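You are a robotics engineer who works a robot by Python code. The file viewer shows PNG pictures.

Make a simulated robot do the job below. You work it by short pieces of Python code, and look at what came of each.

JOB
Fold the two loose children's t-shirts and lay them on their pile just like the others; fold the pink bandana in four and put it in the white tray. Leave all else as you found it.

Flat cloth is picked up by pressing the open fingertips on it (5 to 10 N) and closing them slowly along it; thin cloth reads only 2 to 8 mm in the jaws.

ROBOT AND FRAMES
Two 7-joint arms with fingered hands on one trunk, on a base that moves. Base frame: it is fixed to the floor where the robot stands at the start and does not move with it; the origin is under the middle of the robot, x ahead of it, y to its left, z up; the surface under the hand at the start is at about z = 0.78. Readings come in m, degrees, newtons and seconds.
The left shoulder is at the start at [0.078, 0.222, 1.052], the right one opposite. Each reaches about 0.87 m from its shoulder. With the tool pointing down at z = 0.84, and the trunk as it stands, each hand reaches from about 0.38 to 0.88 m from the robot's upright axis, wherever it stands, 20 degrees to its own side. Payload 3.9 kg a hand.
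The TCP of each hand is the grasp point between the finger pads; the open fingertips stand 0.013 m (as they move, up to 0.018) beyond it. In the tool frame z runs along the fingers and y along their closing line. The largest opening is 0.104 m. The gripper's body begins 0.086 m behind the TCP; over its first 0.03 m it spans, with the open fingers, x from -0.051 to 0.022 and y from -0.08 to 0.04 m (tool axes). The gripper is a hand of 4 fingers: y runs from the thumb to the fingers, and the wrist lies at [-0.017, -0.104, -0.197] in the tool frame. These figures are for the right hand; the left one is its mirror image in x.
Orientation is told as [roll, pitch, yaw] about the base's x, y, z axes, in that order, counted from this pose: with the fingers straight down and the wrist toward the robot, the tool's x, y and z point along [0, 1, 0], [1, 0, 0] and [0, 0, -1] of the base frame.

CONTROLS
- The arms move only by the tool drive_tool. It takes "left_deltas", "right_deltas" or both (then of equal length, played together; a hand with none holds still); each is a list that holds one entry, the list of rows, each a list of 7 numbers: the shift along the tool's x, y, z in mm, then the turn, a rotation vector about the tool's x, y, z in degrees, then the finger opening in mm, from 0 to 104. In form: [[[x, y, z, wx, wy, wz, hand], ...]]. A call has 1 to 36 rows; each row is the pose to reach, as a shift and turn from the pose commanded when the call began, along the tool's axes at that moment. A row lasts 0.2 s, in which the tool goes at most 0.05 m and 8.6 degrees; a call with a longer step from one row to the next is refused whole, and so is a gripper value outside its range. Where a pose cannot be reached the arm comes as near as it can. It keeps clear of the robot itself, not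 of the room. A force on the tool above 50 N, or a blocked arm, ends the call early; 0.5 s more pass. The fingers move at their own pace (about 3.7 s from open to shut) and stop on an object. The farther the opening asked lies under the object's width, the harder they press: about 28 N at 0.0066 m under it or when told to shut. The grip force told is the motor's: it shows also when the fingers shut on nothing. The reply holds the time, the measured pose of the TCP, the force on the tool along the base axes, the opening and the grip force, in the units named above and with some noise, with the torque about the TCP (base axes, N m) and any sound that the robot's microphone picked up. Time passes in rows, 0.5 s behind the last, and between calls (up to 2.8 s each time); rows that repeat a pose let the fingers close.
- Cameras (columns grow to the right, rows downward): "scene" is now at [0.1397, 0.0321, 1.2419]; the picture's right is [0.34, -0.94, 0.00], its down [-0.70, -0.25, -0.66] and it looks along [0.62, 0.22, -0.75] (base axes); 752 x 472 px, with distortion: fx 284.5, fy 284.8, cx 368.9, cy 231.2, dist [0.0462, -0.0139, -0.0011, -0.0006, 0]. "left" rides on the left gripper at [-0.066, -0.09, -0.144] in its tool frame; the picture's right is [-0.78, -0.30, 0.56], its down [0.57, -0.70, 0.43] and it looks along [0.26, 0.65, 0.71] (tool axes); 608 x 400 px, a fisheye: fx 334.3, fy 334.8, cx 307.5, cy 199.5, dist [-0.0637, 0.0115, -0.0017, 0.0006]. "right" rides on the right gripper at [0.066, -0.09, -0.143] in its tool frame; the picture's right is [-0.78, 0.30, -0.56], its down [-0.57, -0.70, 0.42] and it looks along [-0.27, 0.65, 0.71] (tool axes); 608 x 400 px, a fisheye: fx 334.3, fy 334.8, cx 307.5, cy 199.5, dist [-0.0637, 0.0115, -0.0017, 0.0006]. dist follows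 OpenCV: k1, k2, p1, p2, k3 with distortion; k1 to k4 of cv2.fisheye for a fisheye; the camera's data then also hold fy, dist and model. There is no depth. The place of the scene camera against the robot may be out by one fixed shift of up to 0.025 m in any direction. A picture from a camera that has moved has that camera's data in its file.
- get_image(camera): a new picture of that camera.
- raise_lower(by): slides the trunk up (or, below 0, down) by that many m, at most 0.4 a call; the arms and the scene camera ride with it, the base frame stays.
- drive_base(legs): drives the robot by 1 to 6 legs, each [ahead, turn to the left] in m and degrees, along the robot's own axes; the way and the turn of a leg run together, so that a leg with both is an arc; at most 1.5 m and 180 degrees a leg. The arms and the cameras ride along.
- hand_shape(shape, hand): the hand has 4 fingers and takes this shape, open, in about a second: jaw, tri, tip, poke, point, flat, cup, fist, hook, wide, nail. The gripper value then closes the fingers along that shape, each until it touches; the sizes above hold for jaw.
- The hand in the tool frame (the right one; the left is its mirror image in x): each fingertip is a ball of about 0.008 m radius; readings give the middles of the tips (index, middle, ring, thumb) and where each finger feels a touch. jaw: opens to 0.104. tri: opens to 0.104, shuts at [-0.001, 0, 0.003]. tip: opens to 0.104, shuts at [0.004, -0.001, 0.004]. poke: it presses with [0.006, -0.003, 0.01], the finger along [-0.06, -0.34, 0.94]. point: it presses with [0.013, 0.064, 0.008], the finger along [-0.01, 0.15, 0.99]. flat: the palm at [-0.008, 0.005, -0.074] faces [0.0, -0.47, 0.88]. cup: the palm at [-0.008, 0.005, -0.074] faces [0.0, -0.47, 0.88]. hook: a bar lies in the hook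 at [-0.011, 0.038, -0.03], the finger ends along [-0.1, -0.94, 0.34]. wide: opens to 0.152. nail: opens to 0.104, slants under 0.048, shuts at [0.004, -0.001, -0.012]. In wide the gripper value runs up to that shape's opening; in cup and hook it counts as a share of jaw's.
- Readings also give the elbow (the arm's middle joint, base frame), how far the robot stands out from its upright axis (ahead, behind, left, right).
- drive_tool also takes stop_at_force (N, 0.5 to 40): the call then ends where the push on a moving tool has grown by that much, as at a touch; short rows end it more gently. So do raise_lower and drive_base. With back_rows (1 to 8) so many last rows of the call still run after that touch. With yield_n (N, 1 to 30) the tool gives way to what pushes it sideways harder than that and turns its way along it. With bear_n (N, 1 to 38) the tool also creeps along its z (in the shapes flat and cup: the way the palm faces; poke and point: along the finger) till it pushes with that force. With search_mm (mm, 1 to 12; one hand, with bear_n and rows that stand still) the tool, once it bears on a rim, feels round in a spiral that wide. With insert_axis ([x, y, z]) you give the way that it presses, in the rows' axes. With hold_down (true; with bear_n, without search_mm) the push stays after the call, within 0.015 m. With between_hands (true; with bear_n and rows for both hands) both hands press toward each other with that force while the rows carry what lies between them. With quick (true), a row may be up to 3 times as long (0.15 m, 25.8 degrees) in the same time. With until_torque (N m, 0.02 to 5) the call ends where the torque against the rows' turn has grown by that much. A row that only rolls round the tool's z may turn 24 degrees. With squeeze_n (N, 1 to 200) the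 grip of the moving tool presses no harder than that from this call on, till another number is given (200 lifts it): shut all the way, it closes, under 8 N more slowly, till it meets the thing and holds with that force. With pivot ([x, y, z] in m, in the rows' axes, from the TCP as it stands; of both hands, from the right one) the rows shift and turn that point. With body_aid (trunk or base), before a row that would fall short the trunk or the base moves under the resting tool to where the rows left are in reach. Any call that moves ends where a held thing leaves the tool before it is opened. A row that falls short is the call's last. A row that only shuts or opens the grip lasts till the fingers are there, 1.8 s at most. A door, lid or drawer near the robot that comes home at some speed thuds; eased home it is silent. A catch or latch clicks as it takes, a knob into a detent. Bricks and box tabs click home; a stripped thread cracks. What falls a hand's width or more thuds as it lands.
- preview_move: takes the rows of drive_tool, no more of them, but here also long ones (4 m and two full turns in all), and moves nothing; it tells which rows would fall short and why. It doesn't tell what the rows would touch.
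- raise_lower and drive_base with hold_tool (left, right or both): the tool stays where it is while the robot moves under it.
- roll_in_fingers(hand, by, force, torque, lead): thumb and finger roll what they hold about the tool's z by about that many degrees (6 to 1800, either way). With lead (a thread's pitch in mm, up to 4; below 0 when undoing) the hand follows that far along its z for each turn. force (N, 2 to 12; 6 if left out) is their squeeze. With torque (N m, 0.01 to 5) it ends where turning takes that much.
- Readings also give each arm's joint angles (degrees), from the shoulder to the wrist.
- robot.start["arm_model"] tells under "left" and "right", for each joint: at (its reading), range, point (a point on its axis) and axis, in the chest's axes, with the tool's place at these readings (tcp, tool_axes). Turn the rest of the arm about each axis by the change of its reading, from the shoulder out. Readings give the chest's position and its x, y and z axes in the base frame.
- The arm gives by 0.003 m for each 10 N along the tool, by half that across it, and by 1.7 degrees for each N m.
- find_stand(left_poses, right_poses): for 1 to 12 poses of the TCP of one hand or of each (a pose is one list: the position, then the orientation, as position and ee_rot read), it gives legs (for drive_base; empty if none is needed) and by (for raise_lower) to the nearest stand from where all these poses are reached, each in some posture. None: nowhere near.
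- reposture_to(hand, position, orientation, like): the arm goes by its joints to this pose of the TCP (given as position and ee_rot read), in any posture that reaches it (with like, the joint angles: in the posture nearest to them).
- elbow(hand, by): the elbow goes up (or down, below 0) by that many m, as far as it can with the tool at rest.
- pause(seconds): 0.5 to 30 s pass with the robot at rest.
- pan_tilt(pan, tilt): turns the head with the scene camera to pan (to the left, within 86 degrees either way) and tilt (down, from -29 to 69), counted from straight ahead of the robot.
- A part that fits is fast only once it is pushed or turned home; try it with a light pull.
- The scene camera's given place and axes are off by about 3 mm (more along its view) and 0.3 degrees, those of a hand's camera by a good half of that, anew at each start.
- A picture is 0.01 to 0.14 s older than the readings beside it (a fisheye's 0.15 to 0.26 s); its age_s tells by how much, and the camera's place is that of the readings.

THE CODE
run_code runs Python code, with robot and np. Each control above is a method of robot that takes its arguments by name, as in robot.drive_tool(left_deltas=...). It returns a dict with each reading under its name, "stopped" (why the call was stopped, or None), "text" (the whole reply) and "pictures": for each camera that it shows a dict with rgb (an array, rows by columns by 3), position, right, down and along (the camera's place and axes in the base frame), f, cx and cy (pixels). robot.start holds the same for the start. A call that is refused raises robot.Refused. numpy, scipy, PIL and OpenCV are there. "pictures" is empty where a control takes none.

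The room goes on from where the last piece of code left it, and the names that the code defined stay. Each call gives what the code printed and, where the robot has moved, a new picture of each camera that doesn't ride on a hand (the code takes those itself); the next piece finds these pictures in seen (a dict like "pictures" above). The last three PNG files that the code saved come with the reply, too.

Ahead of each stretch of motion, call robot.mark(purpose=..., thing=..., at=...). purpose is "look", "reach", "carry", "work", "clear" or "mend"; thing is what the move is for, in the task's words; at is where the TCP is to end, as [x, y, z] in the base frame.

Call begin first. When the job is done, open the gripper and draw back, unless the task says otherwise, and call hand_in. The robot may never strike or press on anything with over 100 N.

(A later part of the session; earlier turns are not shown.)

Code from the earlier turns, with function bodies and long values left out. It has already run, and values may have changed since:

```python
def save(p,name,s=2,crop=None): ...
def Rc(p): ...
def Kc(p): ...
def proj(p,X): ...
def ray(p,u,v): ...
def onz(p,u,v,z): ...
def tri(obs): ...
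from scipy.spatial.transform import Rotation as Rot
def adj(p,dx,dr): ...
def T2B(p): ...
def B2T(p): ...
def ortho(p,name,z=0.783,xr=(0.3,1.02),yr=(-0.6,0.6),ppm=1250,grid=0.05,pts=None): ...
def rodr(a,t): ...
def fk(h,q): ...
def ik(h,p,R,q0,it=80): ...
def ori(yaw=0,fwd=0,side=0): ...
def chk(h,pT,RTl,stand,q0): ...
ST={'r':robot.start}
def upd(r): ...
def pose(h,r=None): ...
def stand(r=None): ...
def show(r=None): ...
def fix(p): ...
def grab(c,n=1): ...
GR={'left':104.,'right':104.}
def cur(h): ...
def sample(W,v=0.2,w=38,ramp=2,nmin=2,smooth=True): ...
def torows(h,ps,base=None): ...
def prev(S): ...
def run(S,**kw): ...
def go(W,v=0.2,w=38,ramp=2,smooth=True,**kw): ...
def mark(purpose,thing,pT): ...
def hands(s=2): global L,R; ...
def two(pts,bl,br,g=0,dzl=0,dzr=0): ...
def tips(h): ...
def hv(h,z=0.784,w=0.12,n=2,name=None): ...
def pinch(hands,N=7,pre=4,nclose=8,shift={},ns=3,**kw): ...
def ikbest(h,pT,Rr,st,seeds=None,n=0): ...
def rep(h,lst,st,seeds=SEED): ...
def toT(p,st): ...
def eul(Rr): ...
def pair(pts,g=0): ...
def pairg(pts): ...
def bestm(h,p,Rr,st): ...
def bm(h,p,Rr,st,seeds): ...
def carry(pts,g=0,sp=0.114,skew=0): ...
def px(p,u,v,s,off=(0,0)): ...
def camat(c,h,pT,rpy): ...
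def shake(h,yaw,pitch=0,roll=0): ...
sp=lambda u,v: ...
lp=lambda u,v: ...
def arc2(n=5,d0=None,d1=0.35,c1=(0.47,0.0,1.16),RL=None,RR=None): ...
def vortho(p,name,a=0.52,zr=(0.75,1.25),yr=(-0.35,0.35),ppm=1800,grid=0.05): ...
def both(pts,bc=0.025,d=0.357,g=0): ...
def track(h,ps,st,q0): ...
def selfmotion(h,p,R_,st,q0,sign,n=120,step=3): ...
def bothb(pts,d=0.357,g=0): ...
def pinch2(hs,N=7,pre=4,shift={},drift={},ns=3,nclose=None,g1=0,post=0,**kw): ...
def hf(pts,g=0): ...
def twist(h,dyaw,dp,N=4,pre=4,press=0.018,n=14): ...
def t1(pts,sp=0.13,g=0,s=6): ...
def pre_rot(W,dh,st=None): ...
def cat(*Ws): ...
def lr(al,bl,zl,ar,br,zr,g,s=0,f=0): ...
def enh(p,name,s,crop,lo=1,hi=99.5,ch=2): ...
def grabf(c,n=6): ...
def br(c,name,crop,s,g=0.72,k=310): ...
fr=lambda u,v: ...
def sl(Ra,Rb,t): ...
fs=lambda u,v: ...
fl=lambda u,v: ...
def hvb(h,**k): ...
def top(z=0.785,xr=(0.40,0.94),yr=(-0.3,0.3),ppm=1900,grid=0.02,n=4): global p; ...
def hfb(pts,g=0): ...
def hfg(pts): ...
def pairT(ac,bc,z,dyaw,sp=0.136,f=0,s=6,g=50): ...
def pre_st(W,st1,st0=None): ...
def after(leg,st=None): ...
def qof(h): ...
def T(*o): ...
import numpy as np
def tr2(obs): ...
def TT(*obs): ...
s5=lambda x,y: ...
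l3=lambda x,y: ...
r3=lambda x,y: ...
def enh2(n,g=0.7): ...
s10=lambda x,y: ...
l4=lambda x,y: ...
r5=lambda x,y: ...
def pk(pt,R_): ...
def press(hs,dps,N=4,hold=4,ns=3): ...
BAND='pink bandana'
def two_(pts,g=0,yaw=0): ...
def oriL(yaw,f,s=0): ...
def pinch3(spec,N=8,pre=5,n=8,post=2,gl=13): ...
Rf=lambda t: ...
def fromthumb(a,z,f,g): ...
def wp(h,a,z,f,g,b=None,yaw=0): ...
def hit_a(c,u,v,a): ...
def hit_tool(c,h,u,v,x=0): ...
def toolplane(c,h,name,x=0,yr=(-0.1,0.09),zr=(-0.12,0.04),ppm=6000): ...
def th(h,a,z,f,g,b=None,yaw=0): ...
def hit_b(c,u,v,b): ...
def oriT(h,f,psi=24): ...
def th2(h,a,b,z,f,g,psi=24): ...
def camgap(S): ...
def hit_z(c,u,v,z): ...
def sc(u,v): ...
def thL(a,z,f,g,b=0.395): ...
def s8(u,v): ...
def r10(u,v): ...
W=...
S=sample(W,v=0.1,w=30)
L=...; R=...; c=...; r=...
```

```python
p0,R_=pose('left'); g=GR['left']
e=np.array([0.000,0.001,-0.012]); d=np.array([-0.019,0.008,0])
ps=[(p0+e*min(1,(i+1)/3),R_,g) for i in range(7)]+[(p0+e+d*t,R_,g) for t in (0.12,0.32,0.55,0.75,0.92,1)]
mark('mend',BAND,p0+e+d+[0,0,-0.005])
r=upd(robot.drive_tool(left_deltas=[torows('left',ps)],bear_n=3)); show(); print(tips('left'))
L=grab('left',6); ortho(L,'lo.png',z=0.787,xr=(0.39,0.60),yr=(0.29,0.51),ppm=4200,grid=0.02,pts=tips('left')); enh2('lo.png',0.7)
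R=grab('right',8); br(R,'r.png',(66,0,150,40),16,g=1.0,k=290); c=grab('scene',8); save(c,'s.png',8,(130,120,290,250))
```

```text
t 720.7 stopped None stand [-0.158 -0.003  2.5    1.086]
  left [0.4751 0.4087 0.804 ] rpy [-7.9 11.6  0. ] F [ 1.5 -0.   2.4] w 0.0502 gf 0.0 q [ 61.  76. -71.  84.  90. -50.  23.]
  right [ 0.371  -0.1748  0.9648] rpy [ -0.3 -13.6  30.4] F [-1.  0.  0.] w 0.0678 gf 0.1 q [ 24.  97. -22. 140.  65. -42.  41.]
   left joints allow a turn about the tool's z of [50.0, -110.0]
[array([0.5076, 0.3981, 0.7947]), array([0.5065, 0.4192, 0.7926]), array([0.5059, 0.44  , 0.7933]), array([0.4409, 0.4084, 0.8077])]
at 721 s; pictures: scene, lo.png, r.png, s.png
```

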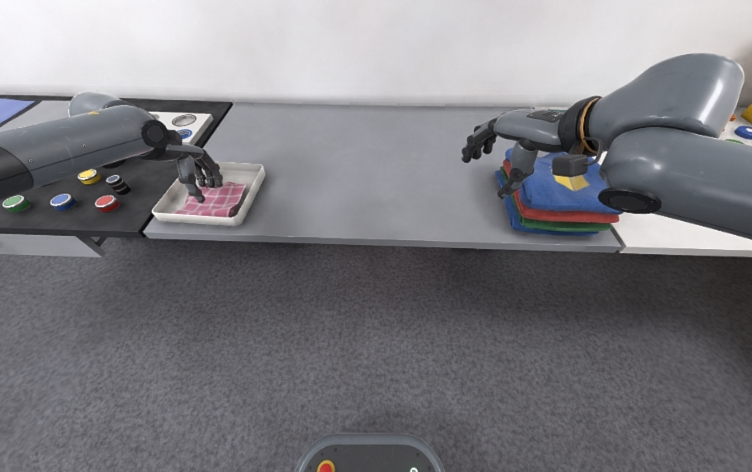

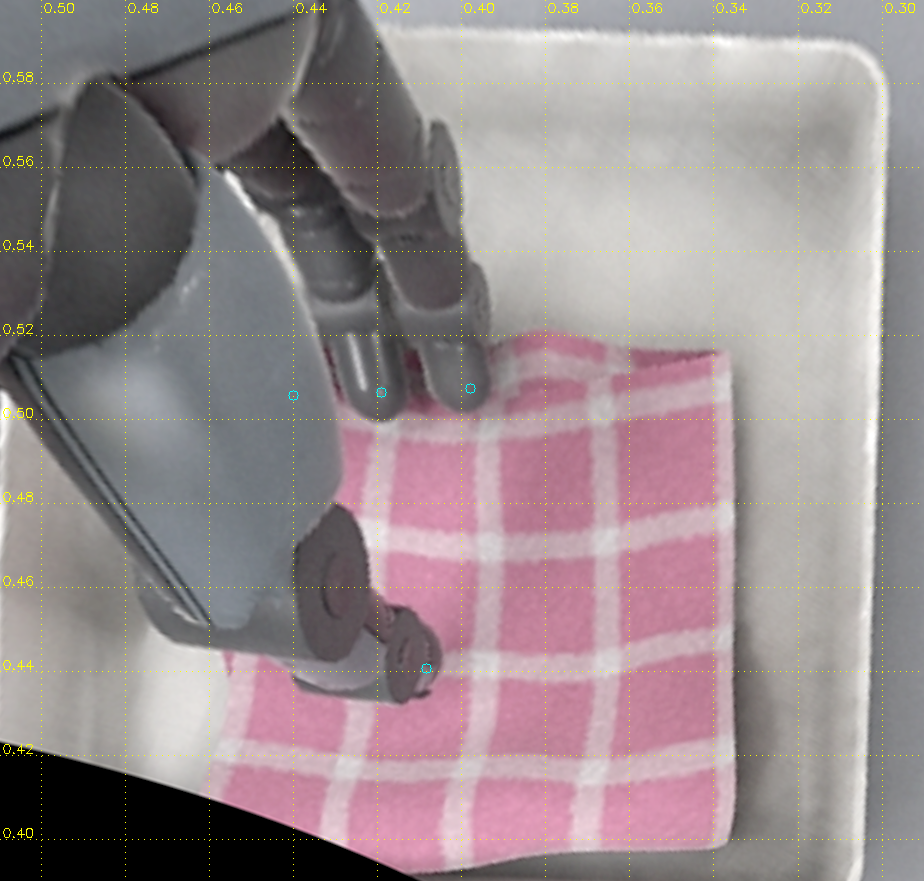

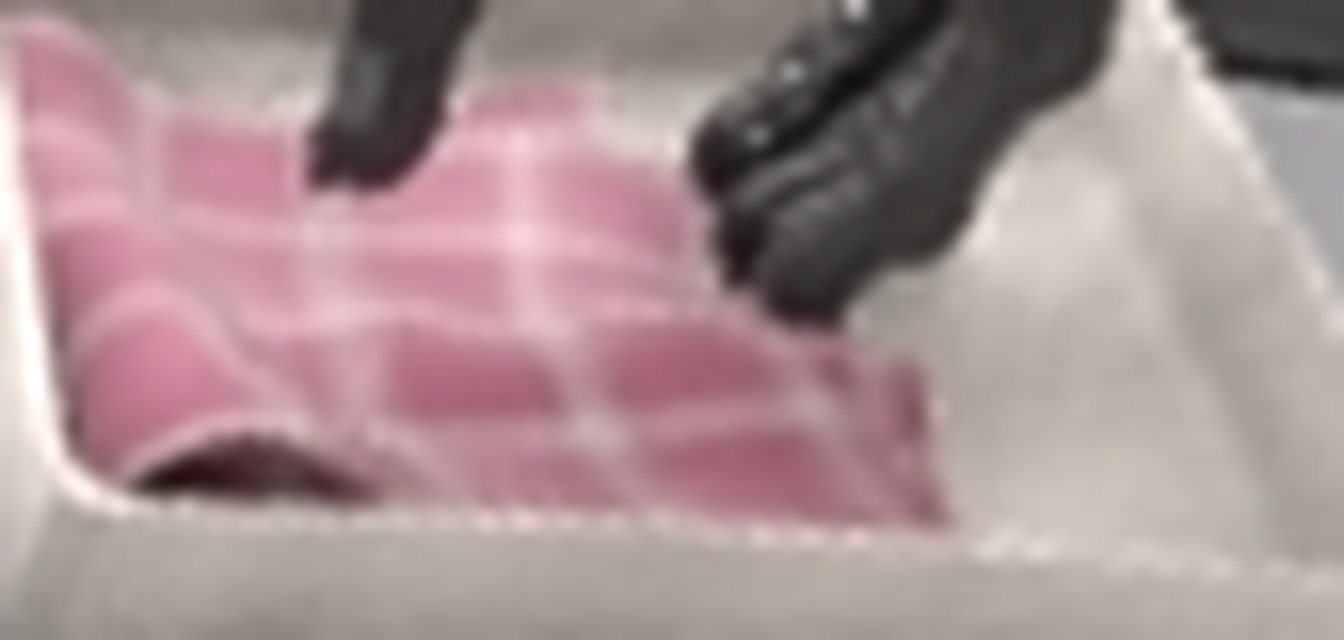

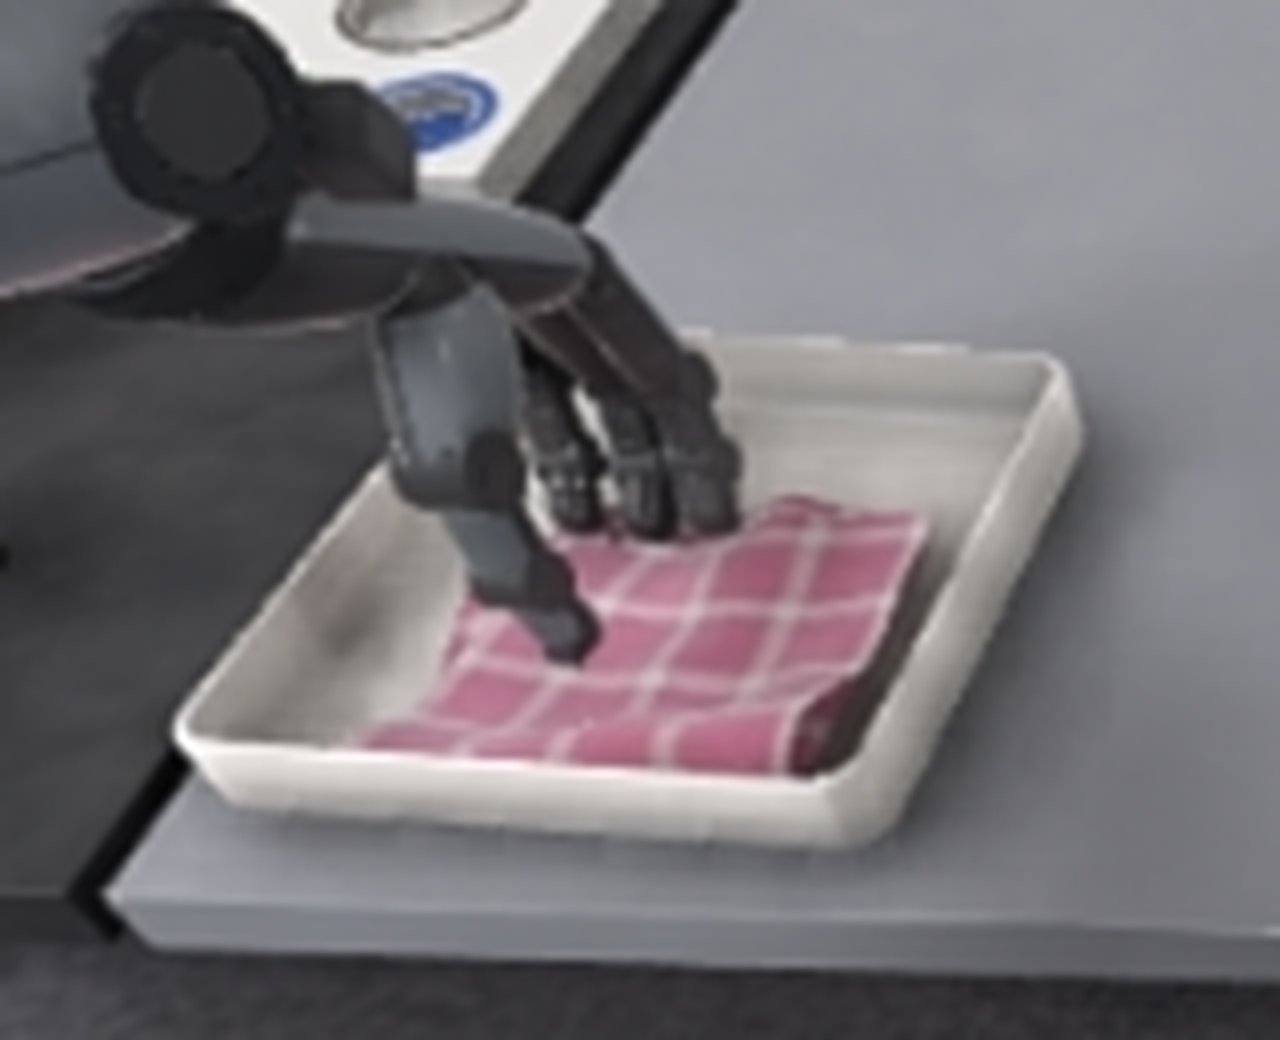

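```python
def span_pose(T,I,z,f=2.5,psi=-5):
    d=np.array(I)-np.array(T); xi=0.009; sp=np.sqrt(d@d-xi**2); g=(sp-0.0165)*1000
    yaw=np.degrees(np.arctan2(d[1],d[0])+np.arctan2(xi,sp))
    Rr=Rot.from_euler('z',yaw,degrees=True).as_matrix()@oriL(0,f)@Rot.from_euler('y',-psi,degrees=True).as_matrix()
    t=Rr@np.array([0,-(g/2000+0.0085),0.003])
    return (np.array([T[0]-t[0],T[1]-t[1],z]),Rr,float(g)),yaw
st=stand()
for T in [(0.484,0.449),(0.495,0.449),(0.508,0.449)]:
    w_,yaw=span_pose(T,(0.511,0.405),0.797)
    print(T,np.round(w_[0],4),round(yaw,1),round(w_[2],1),bm('left',w_[0],w_[1],st,[qof('left')]),np.round(w_[0]+w_[1]@np.array([-0.009,w_[2]/2000+0.008,0.004]),4),np.round(w_[0]+w_[1]@np.array([0.032,w_[2]/2000+0.008,0.001]),4),np.round(w_[0]+w_[1]@np.array([0,-w_[2]/2000-0.0085,0.003]),4))
p0,R_=pose('left')
w0,_=span_pose((0.484,0.449),(0.511,0.405),0.822); w1,_=span_pose((0.508,0.449),(0.511,0.405),0.797)
S=sample({'left':[(p0+[0.004,-0.009,0.03],R_,50),w0,(w0[0]-[0,0,0.025],w0[1],w0[2]),w1]}); r=prev(S)
```

```text
(0.484, 0.449) [0.5007 0.4297 0.797 ] -48.4 34.3 (49, [55, 68, -56, 65, 115, -54, -56]) [0.5111 0.4051 0.7933] [0.5413 0.4322 0.7999] [0.484  0.449  0.7929]
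(0.495, 0.449) [0.5067 0.4291 0.797 ] -58.9 29.4 (47, [59, 61, -54, 51, 117, -65, -72]) [0.5111 0.405  0.7932] [0.5457 0.4262 0.7998] [0.495 0.449 0.793]
(0.508, 0.449) [0.5136 0.4281 0.797 ] -74.3 26.7 None [0.5111 0.405  0.7932] [0.5501 0.4162 0.7997] [0.508  0.449  0.7931]
14 rows; left hand would fall short: row 14 (row 14: the arm is stretched; short by 0.004 m and 4.0 degrees; the last pose is in reach with the trunk moved by -0.1 m; with body_aid the robot looks for a place from which the rows are in reach)
left fingertips at the last pose, as now bent (base frame): [[0.368, 0.531, 0.791], [0.385, 0.543, 0.793], [0.402, 0.555, 0.799], [0.339, 0.593, 0.79]]
at 721 s; pictures: scene
```

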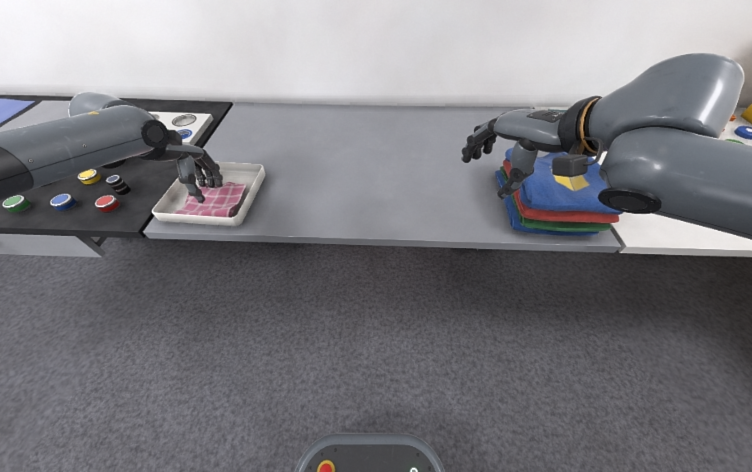

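```python
p0,R_=pose('left'); g=GR['left']; d=np.array([0.005,-0.009,0])
mark('mend',BAND,p0+d)
r=upd(robot.drive_tool(left_deltas=[torows('left',[(p0+d*t,R_,g) for t in (0.3,0.7,1)])],bear_n=3))
p0,R_=pose('left')
w0,_=span_pose((0.484,0.449),(0.511,0.405),0.824)
mark('mend',BAND,w0[0])
r=go({'left':[(p0+[0.001,0,0.016],R_,50),(p0+[0.012,0.012,0.03],sl(R_,w0[1],0.45),43),w0]},v=0.08,w=34); show()
if not r['stopped']:
    r=upd(robot.drive_base(legs=[[0.08,0]],hold_tool='left')); show(); print(tips('left'))
    L=grab('left',6); ortho(L,'lo.png',z=0.787,xr=(0.39,0.60),yr=(0.29,0.51),ppm=4200,grid=0.02,pts=tips('left')); enh2('lo.png',0.7)
    save(L,'l.png',2); enh2('l.png'); c=grab('scene',8); save(c,'s.png',7,(90,120,290,280))
```

```text
t 724.5 stopped None stand [-0.157 -0.003  2.5    1.085]
  left [0.5008 0.4294 0.8223] rpy [  4.9  -2.6 -48.4] F [ 0.8  0.3 -0.8] w 0.0349 gf 0.1 q [ 57.  70. -56.  67. 114. -56. -54.]
  right [ 0.371  -0.1745  0.9649] rpy [ -0.3 -13.5  30.4] F [-0.9 -0.2  0.1] w 0.0678 gf 0.1 q [ 24.  97. -22. 140.  65. -42.  41.]
   left joints allow a turn about the tool's z of [30.0, -30.0]
t 727.3 stopped None stand [-0.077  0.001  2.1    1.085]
  left [0.5017 0.429  0.8219] rpy [  4.8  -2.5 -48.4] F [ 0.7  0.7 -1.1] w 0.0349 gf 0.1 q [ 45.  87. -53.  91. 118. -47. -49.]
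  right [ 0.4514 -0.1712  0.9649] rpy [ -0.3 -13.6  29.8] F [-1.  -0.1  0.1] w 0.0678 gf 0.0 q [ 24.  97. -22. 140.  64. -42.  42.]
[array([0.5118, 0.4044, 0.818 ]), array([0.5269, 0.4173, 0.8203]), array([0.5421, 0.4321, 0.8258]), array([0.4852, 0.4481, 0.8178])]
at 727 s; pictures: scene, lo.png, l.png, s.png
```

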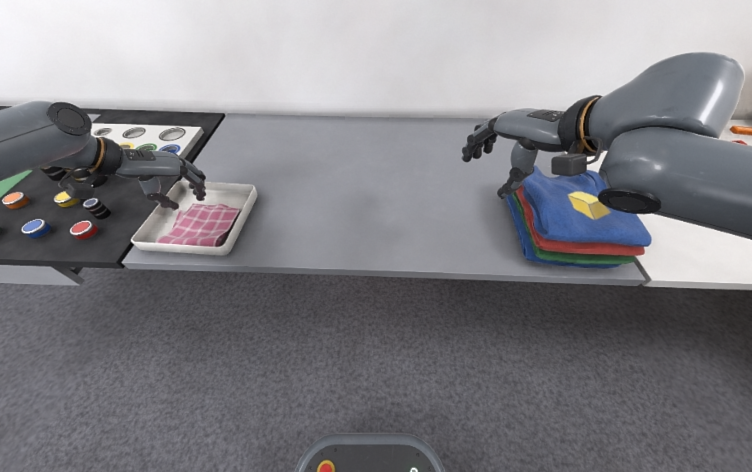

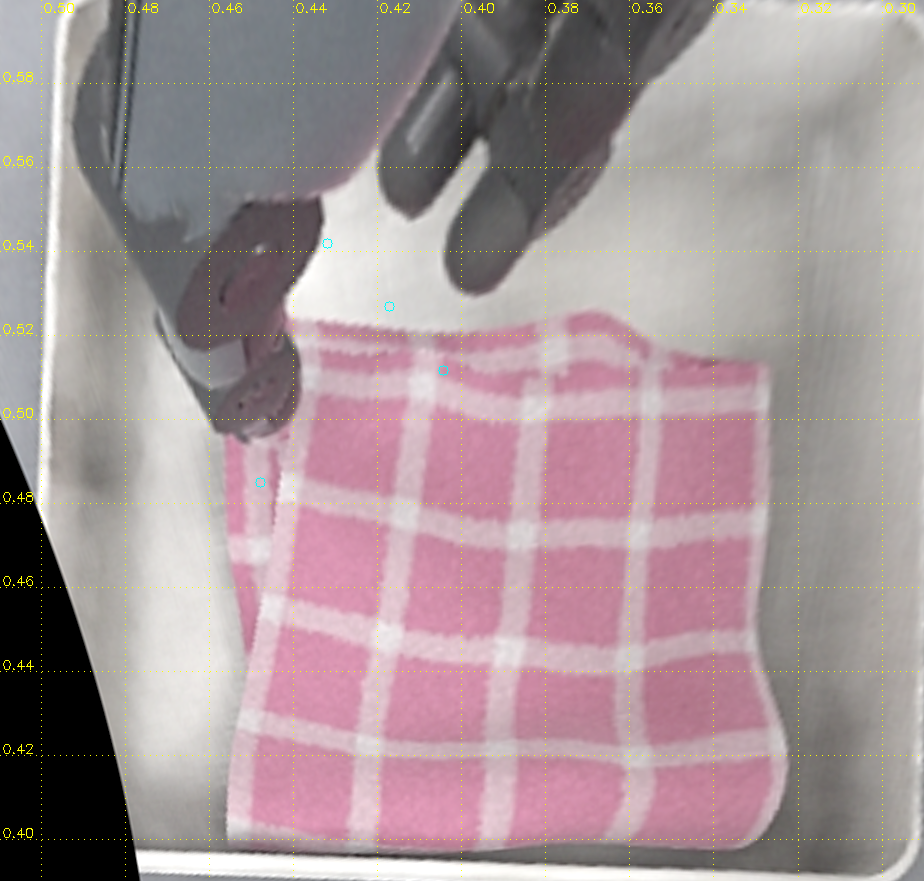

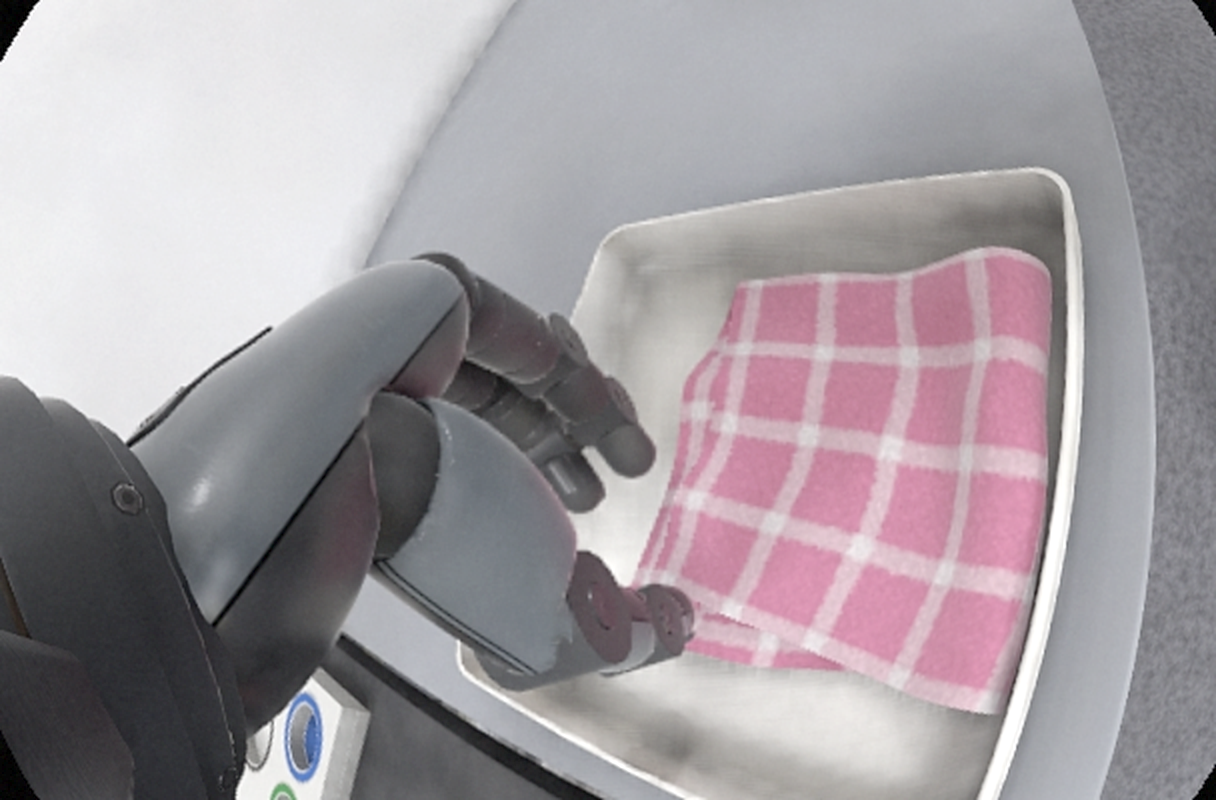

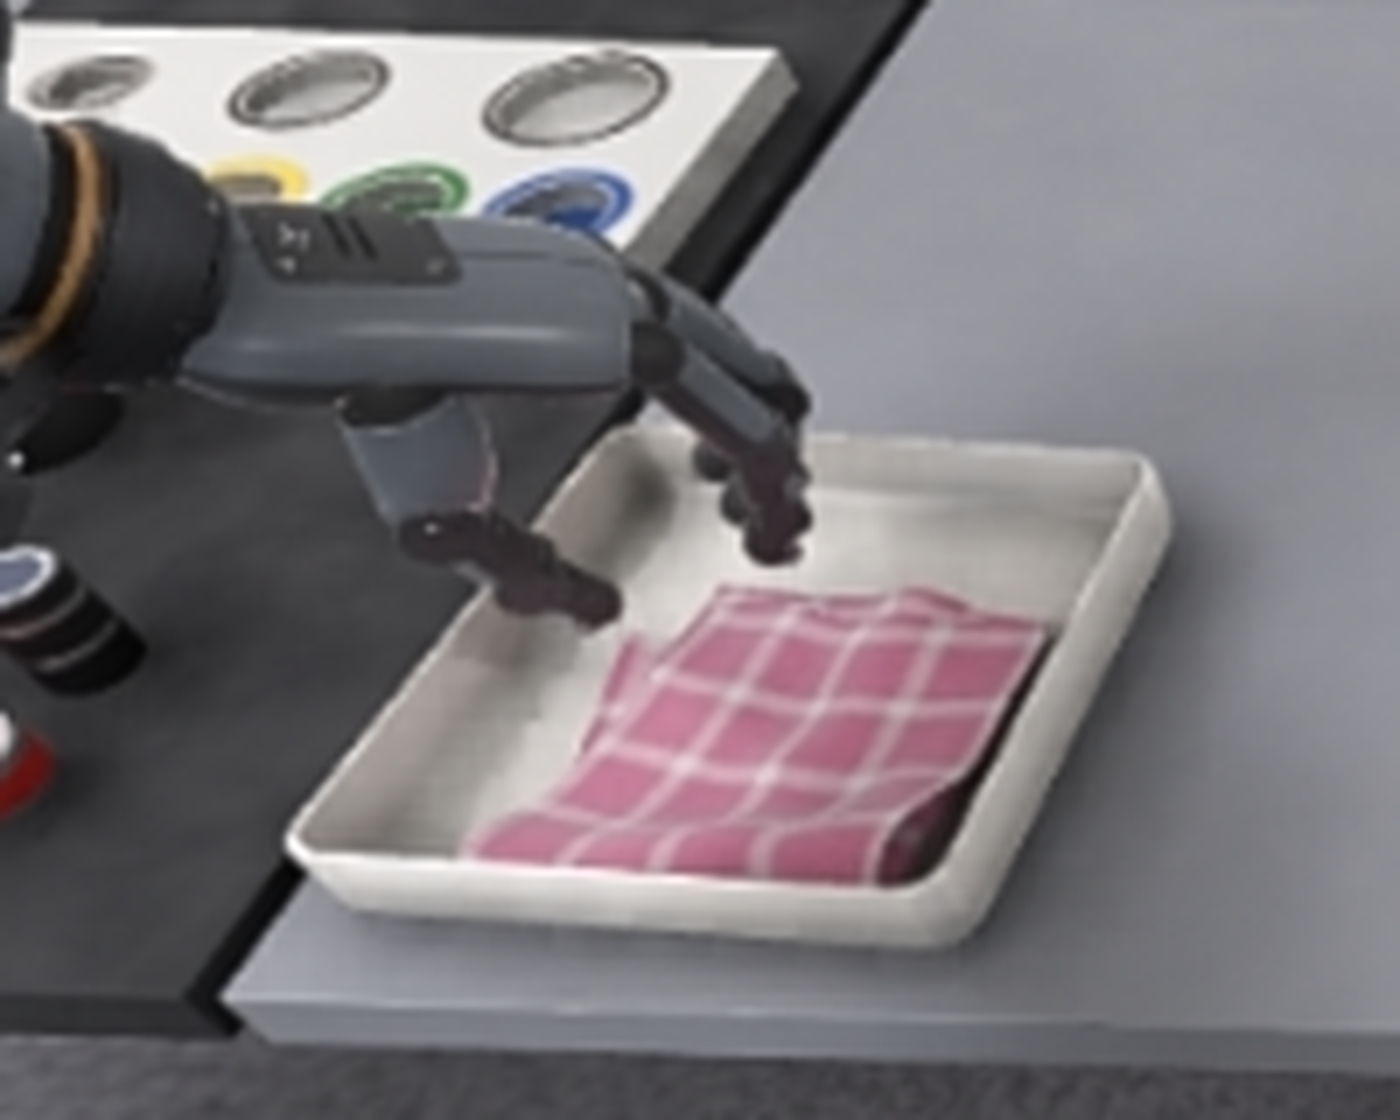

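```python
print('far rim',[hit_z(L,u/2,v/2,0.809) for u,v in [(603,245),(578,305)]],'left rim',[hit_z(L,u/2,v/2,0.809) for u,v in [(462,672),(560,735),(680,795)]],'near rim',[hit_z(L,u/2,v/2,0.809) for u,v in [(1068,300),(1050,520),(995,760)]])
st=stand()
TI=[((0.487,0.450),(0.516,0.393)),((0.497,0.4495),(0.514,0.393)),((0.506,0.449),(0.512,0.393))]
ws=[]
for T,I in TI:
    w_,yaw=span_pose(T,I,0.797,f=2.5,psi=-9); ws.append(w_)
    print(np.round(w_[0],4),round(yaw,1),round(w_[2],1),bm('left',w_[0],w_[1],st,[qof('left')]),'idx',np.round(w_[0]+w_[1]@np.array([-0.0095,w_[2]/2000+0.008,0.004]),4),'ring',np.round(w_[0]+w_[1]@np.array([0.032,w_[2]/2000+0.008,0.001]),4),'th',np.round(w_[0]+w_[1]@np.array([0,-w_[2]/2000-0.0085,0.003]),4))
S=sample({'left':[(ws[0][0]+[0,0,0.012],ws[0][1],ws[0][2])]+ws}); r=prev(S)
print(ST['r']['left_fingertips'])
```

```text
far rim [array([0.5675, 0.3158]), array([0.5697, 0.344 ])] left rim [array([0.5676, 0.4893]), array([0.5141, 0.4926]), array([0.4682, 0.4938])] near rim [array([0.3907, 0.3571]), array([0.3932, 0.4121]), array([0.3939, 0.4649])]
[0.5049 0.4237 0.797 ] -54.9 46.8 (46, [43, 85, -53, 91, 118, -45, -58]) idx [0.5158 0.3928 0.7929] ring [0.5488 0.4164 0.8024] th [0.487  0.45   0.7926]
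[0.5092 0.4229 0.797 ] -64.5 41.8 (42, [44, 81, -51, 83, 122, -55, -71]) idx [0.5138 0.3929 0.7928] ring [0.5502 0.4107 0.8023] th [0.497  0.4495 0.7928]
[0.5129 0.422  0.797 ] -74.7 39.1 (41, [47, 76, -49, 75, 123, -65, -82]) idx [0.5118 0.3929 0.7928] ring [0.5508 0.404  0.8022] th [0.506  0.449  0.7928]
7 rows; every row is in reach
left fingertips at the last pose, as now bent (base frame): [[0.366, 0.533, 0.793], [0.383, 0.544, 0.796], [0.399, 0.555, 0.803], [0.346, 0.58, 0.793]]
[[-0.0091, 0.0249, 0.0042], [0.0109, 0.0254, 0.0036], [0.0324, 0.0247, -0.0001], [0.0001, -0.0254, 0.003]]
at 727 s; pictures: scene
```

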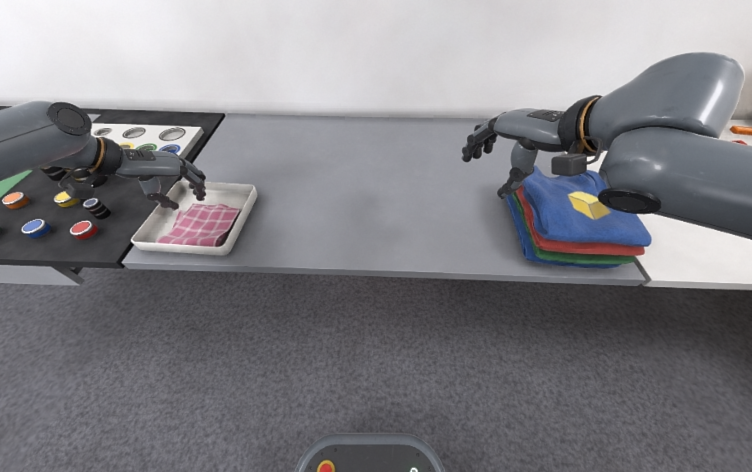

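```python
p0,R_=pose('left'); g0=GR['left']; pw,Rw,gw=ws[0]
tgt=pw+[0,0,0.005]; tgt=tgt-Rw[:,2]*0.006*np.array([1,1,0])
ps=[]
for t,tz in [(0.35,0.05),(0.75,0.2),(1,0.55),(1,0.9),(1,1)]+[(1,1)]*4:
    ps.append((p0+(tgt-p0)*[t,t,tz]+[0,0,0.004*tz],sl(R_,Rw,t),g0+(gw-g0)*t))
mark('mend',BAND,pw)
r=upd(robot.drive_tool(left_deltas=[torows('left',ps)],bear_n=4)); GR['left']=gw; show(); print(tips('left'))
L=grab('left',6); ortho(L,'lo.png',z=0.787,xr=(0.39,0.60),yr=(0.29,0.51),ppm=4200,grid=0.02,pts=tips('left')); enh2('lo.png',0.7)
br(L,'l.png',(260,170,460,380),5,g=0.7,k=300); c=grab('scene',8); save(c,'s.png',10,(125,160,265,260))
```

```text
t 729.2 stopped None stand [-0.078  0.     2.1    1.084]
  left [0.5058 0.4235 0.7957] rpy [  9.2  -2.5 -55. ] F [-0.2 -0.   4.3] w 0.047 gf 0.1 q [ 43.  84. -52.  90. 117. -46. -58.]
  right [ 0.4509 -0.1717  0.965 ] rpy [ -0.3 -13.6  29.8] F [-0.9 -0.2  0.2] w 0.0678 gf 0.1 q [ 24.  97. -22. 140.  64. -42.  42.]
   left_mean force [-0.03, 0.2, 3.51]
   left_touch [None, None, None, [-0.0036, -0.0356, 0.013]]
   right_mean force [-0.88, -0.51, 0.19]
   left joints allow a turn about the tool's z of [140.0, -20.0]
[array([0.5168, 0.3925, 0.7918]), array([0.5335, 0.4041, 0.7956]), array([0.5495, 0.4172, 0.8019]), array([0.4878, 0.4498, 0.7912])]
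at 729 s; pictures: scene, lo.png, l.png, s.png
```

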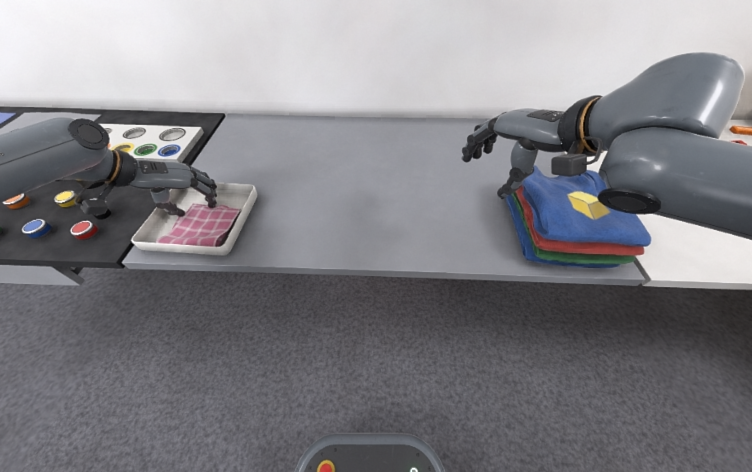

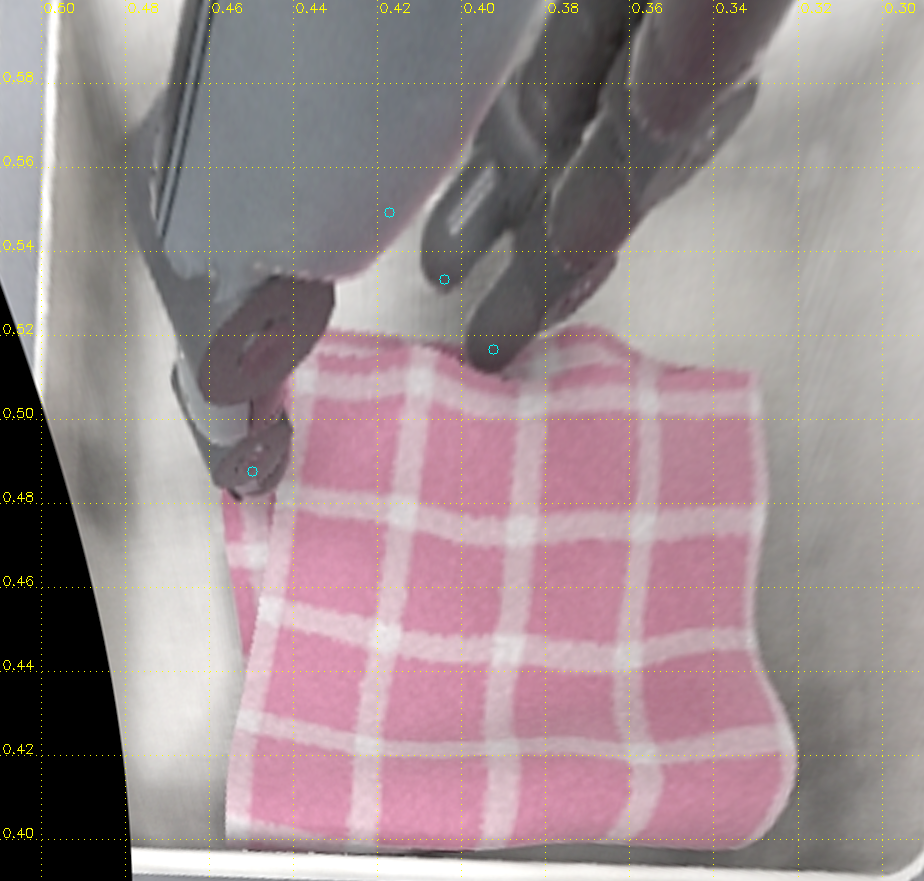

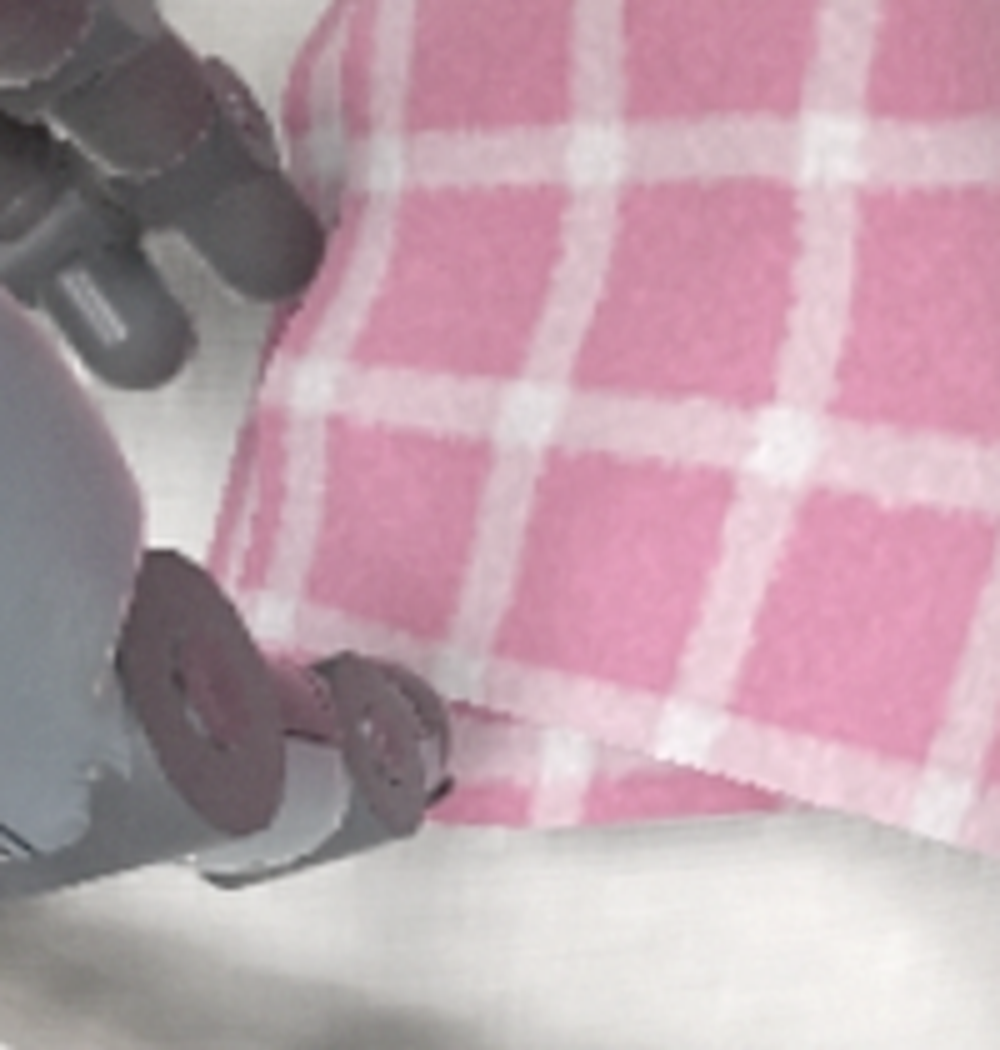

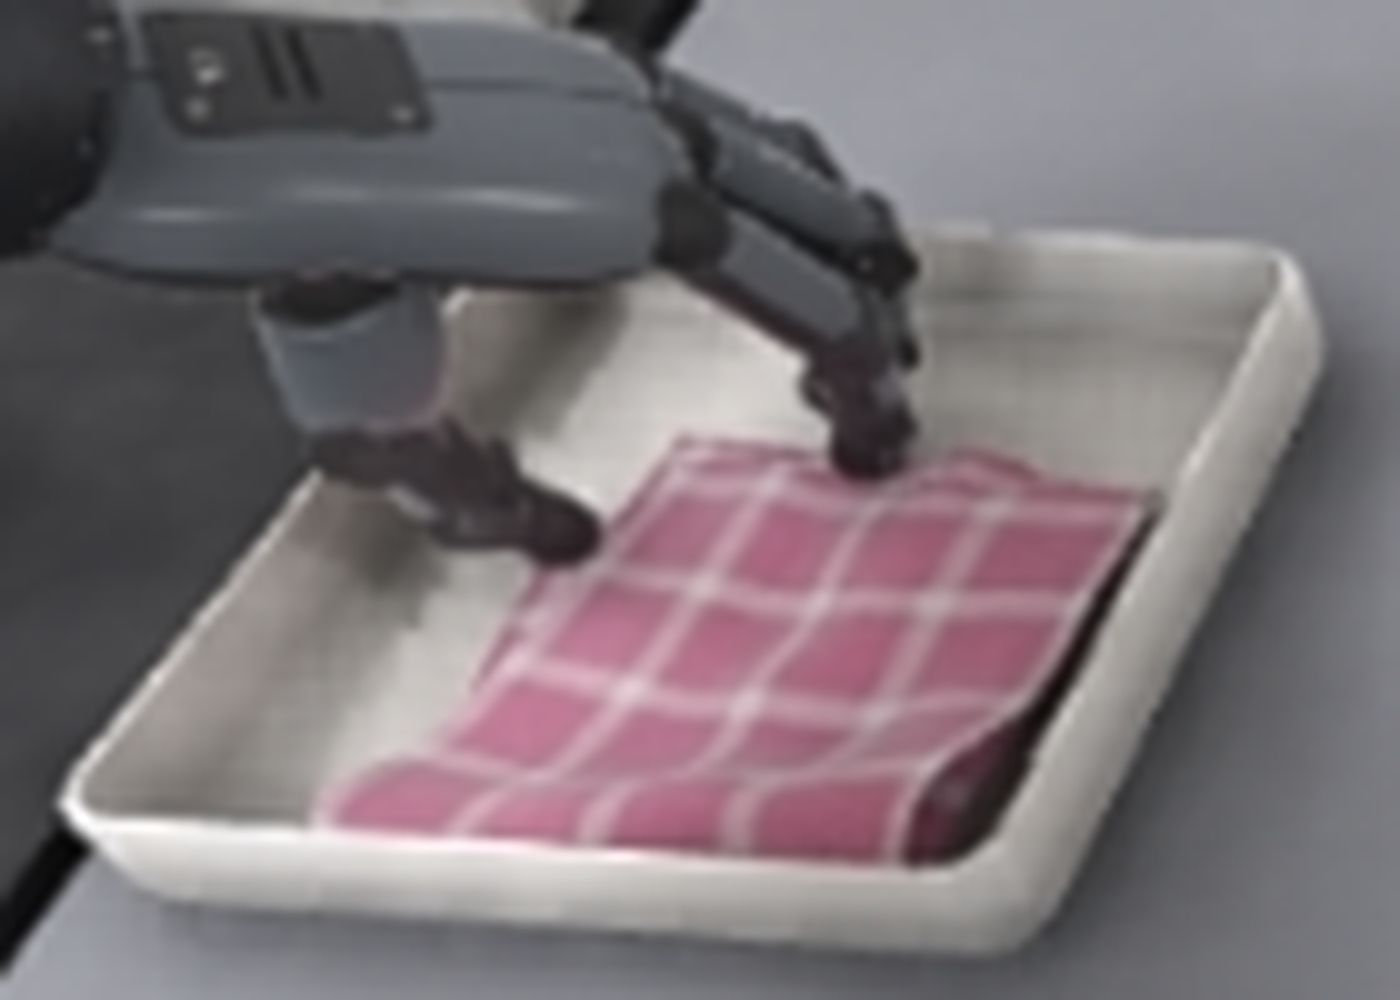

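```python
p0,R_=pose('left'); ps=[]
for t in (0,0.1,0.25,0.42,0.6,0.77,0.92,1,1):
    T=np.array([0.4878,0.4498])+t*np.array([0.020,-0.001]); I=np.array([0.5160,0.3925])+min(1,2*t)*np.array([-0.004,0])
    w_,_=span_pose(T,I,p0[2],f=1.3,psi=-9); ps.append(w_)
mark('mend',BAND,ps[-1][0])
r=upd(robot.drive_tool(left_deltas=[torows('left',ps)],bear_n=4)); GR['left']=ps[-1][2]; show(); print(tips('left'))
L=grab('left',6); ortho(L,'lo.png',z=0.787,xr=(0.39,0.60),yr=(0.29,0.51),ppm=4200,grid=0.02,pts=tips('left')); enh2('lo.png',0.7)
br(L,'l.png',(260,130,560,400),4,g=0.7,k=300); c=grab('scene',8); save(c,'s.png',10,(125,160,265,260))
```

```text
t 731.5 stopped None stand [-0.078  0.     2.1    1.084]
  left [0.5139 0.4212 0.7959] rpy [  9.1  -1.4 -76.5] F [ 0.5 -0.7  4.1] w 0.0416 gf 5.9 q [ 47.  74. -48.  74. 121. -67. -83.]
  right [ 0.4509 -0.1717  0.9651] rpy [ -0.3 -13.6  29.8] F [-1.  -0.4  0.4] w 0.0678 gf 0.1 q [ 24.  97. -22. 140.  64. -42.  42.]
   left_touch [[-0.0134, 0.0296, 0.0126], None, None, None]
   left joints allow a turn about the tool's z of [110.0, -40.0]
[array([0.5124, 0.3919, 0.7911]), array([0.5318, 0.3975, 0.7952]), array([0.5513, 0.4006, 0.8025]), array([0.507 , 0.4515, 0.7924])]
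at 732 s; pictures: scene, lo.png, l.png, s.png
```

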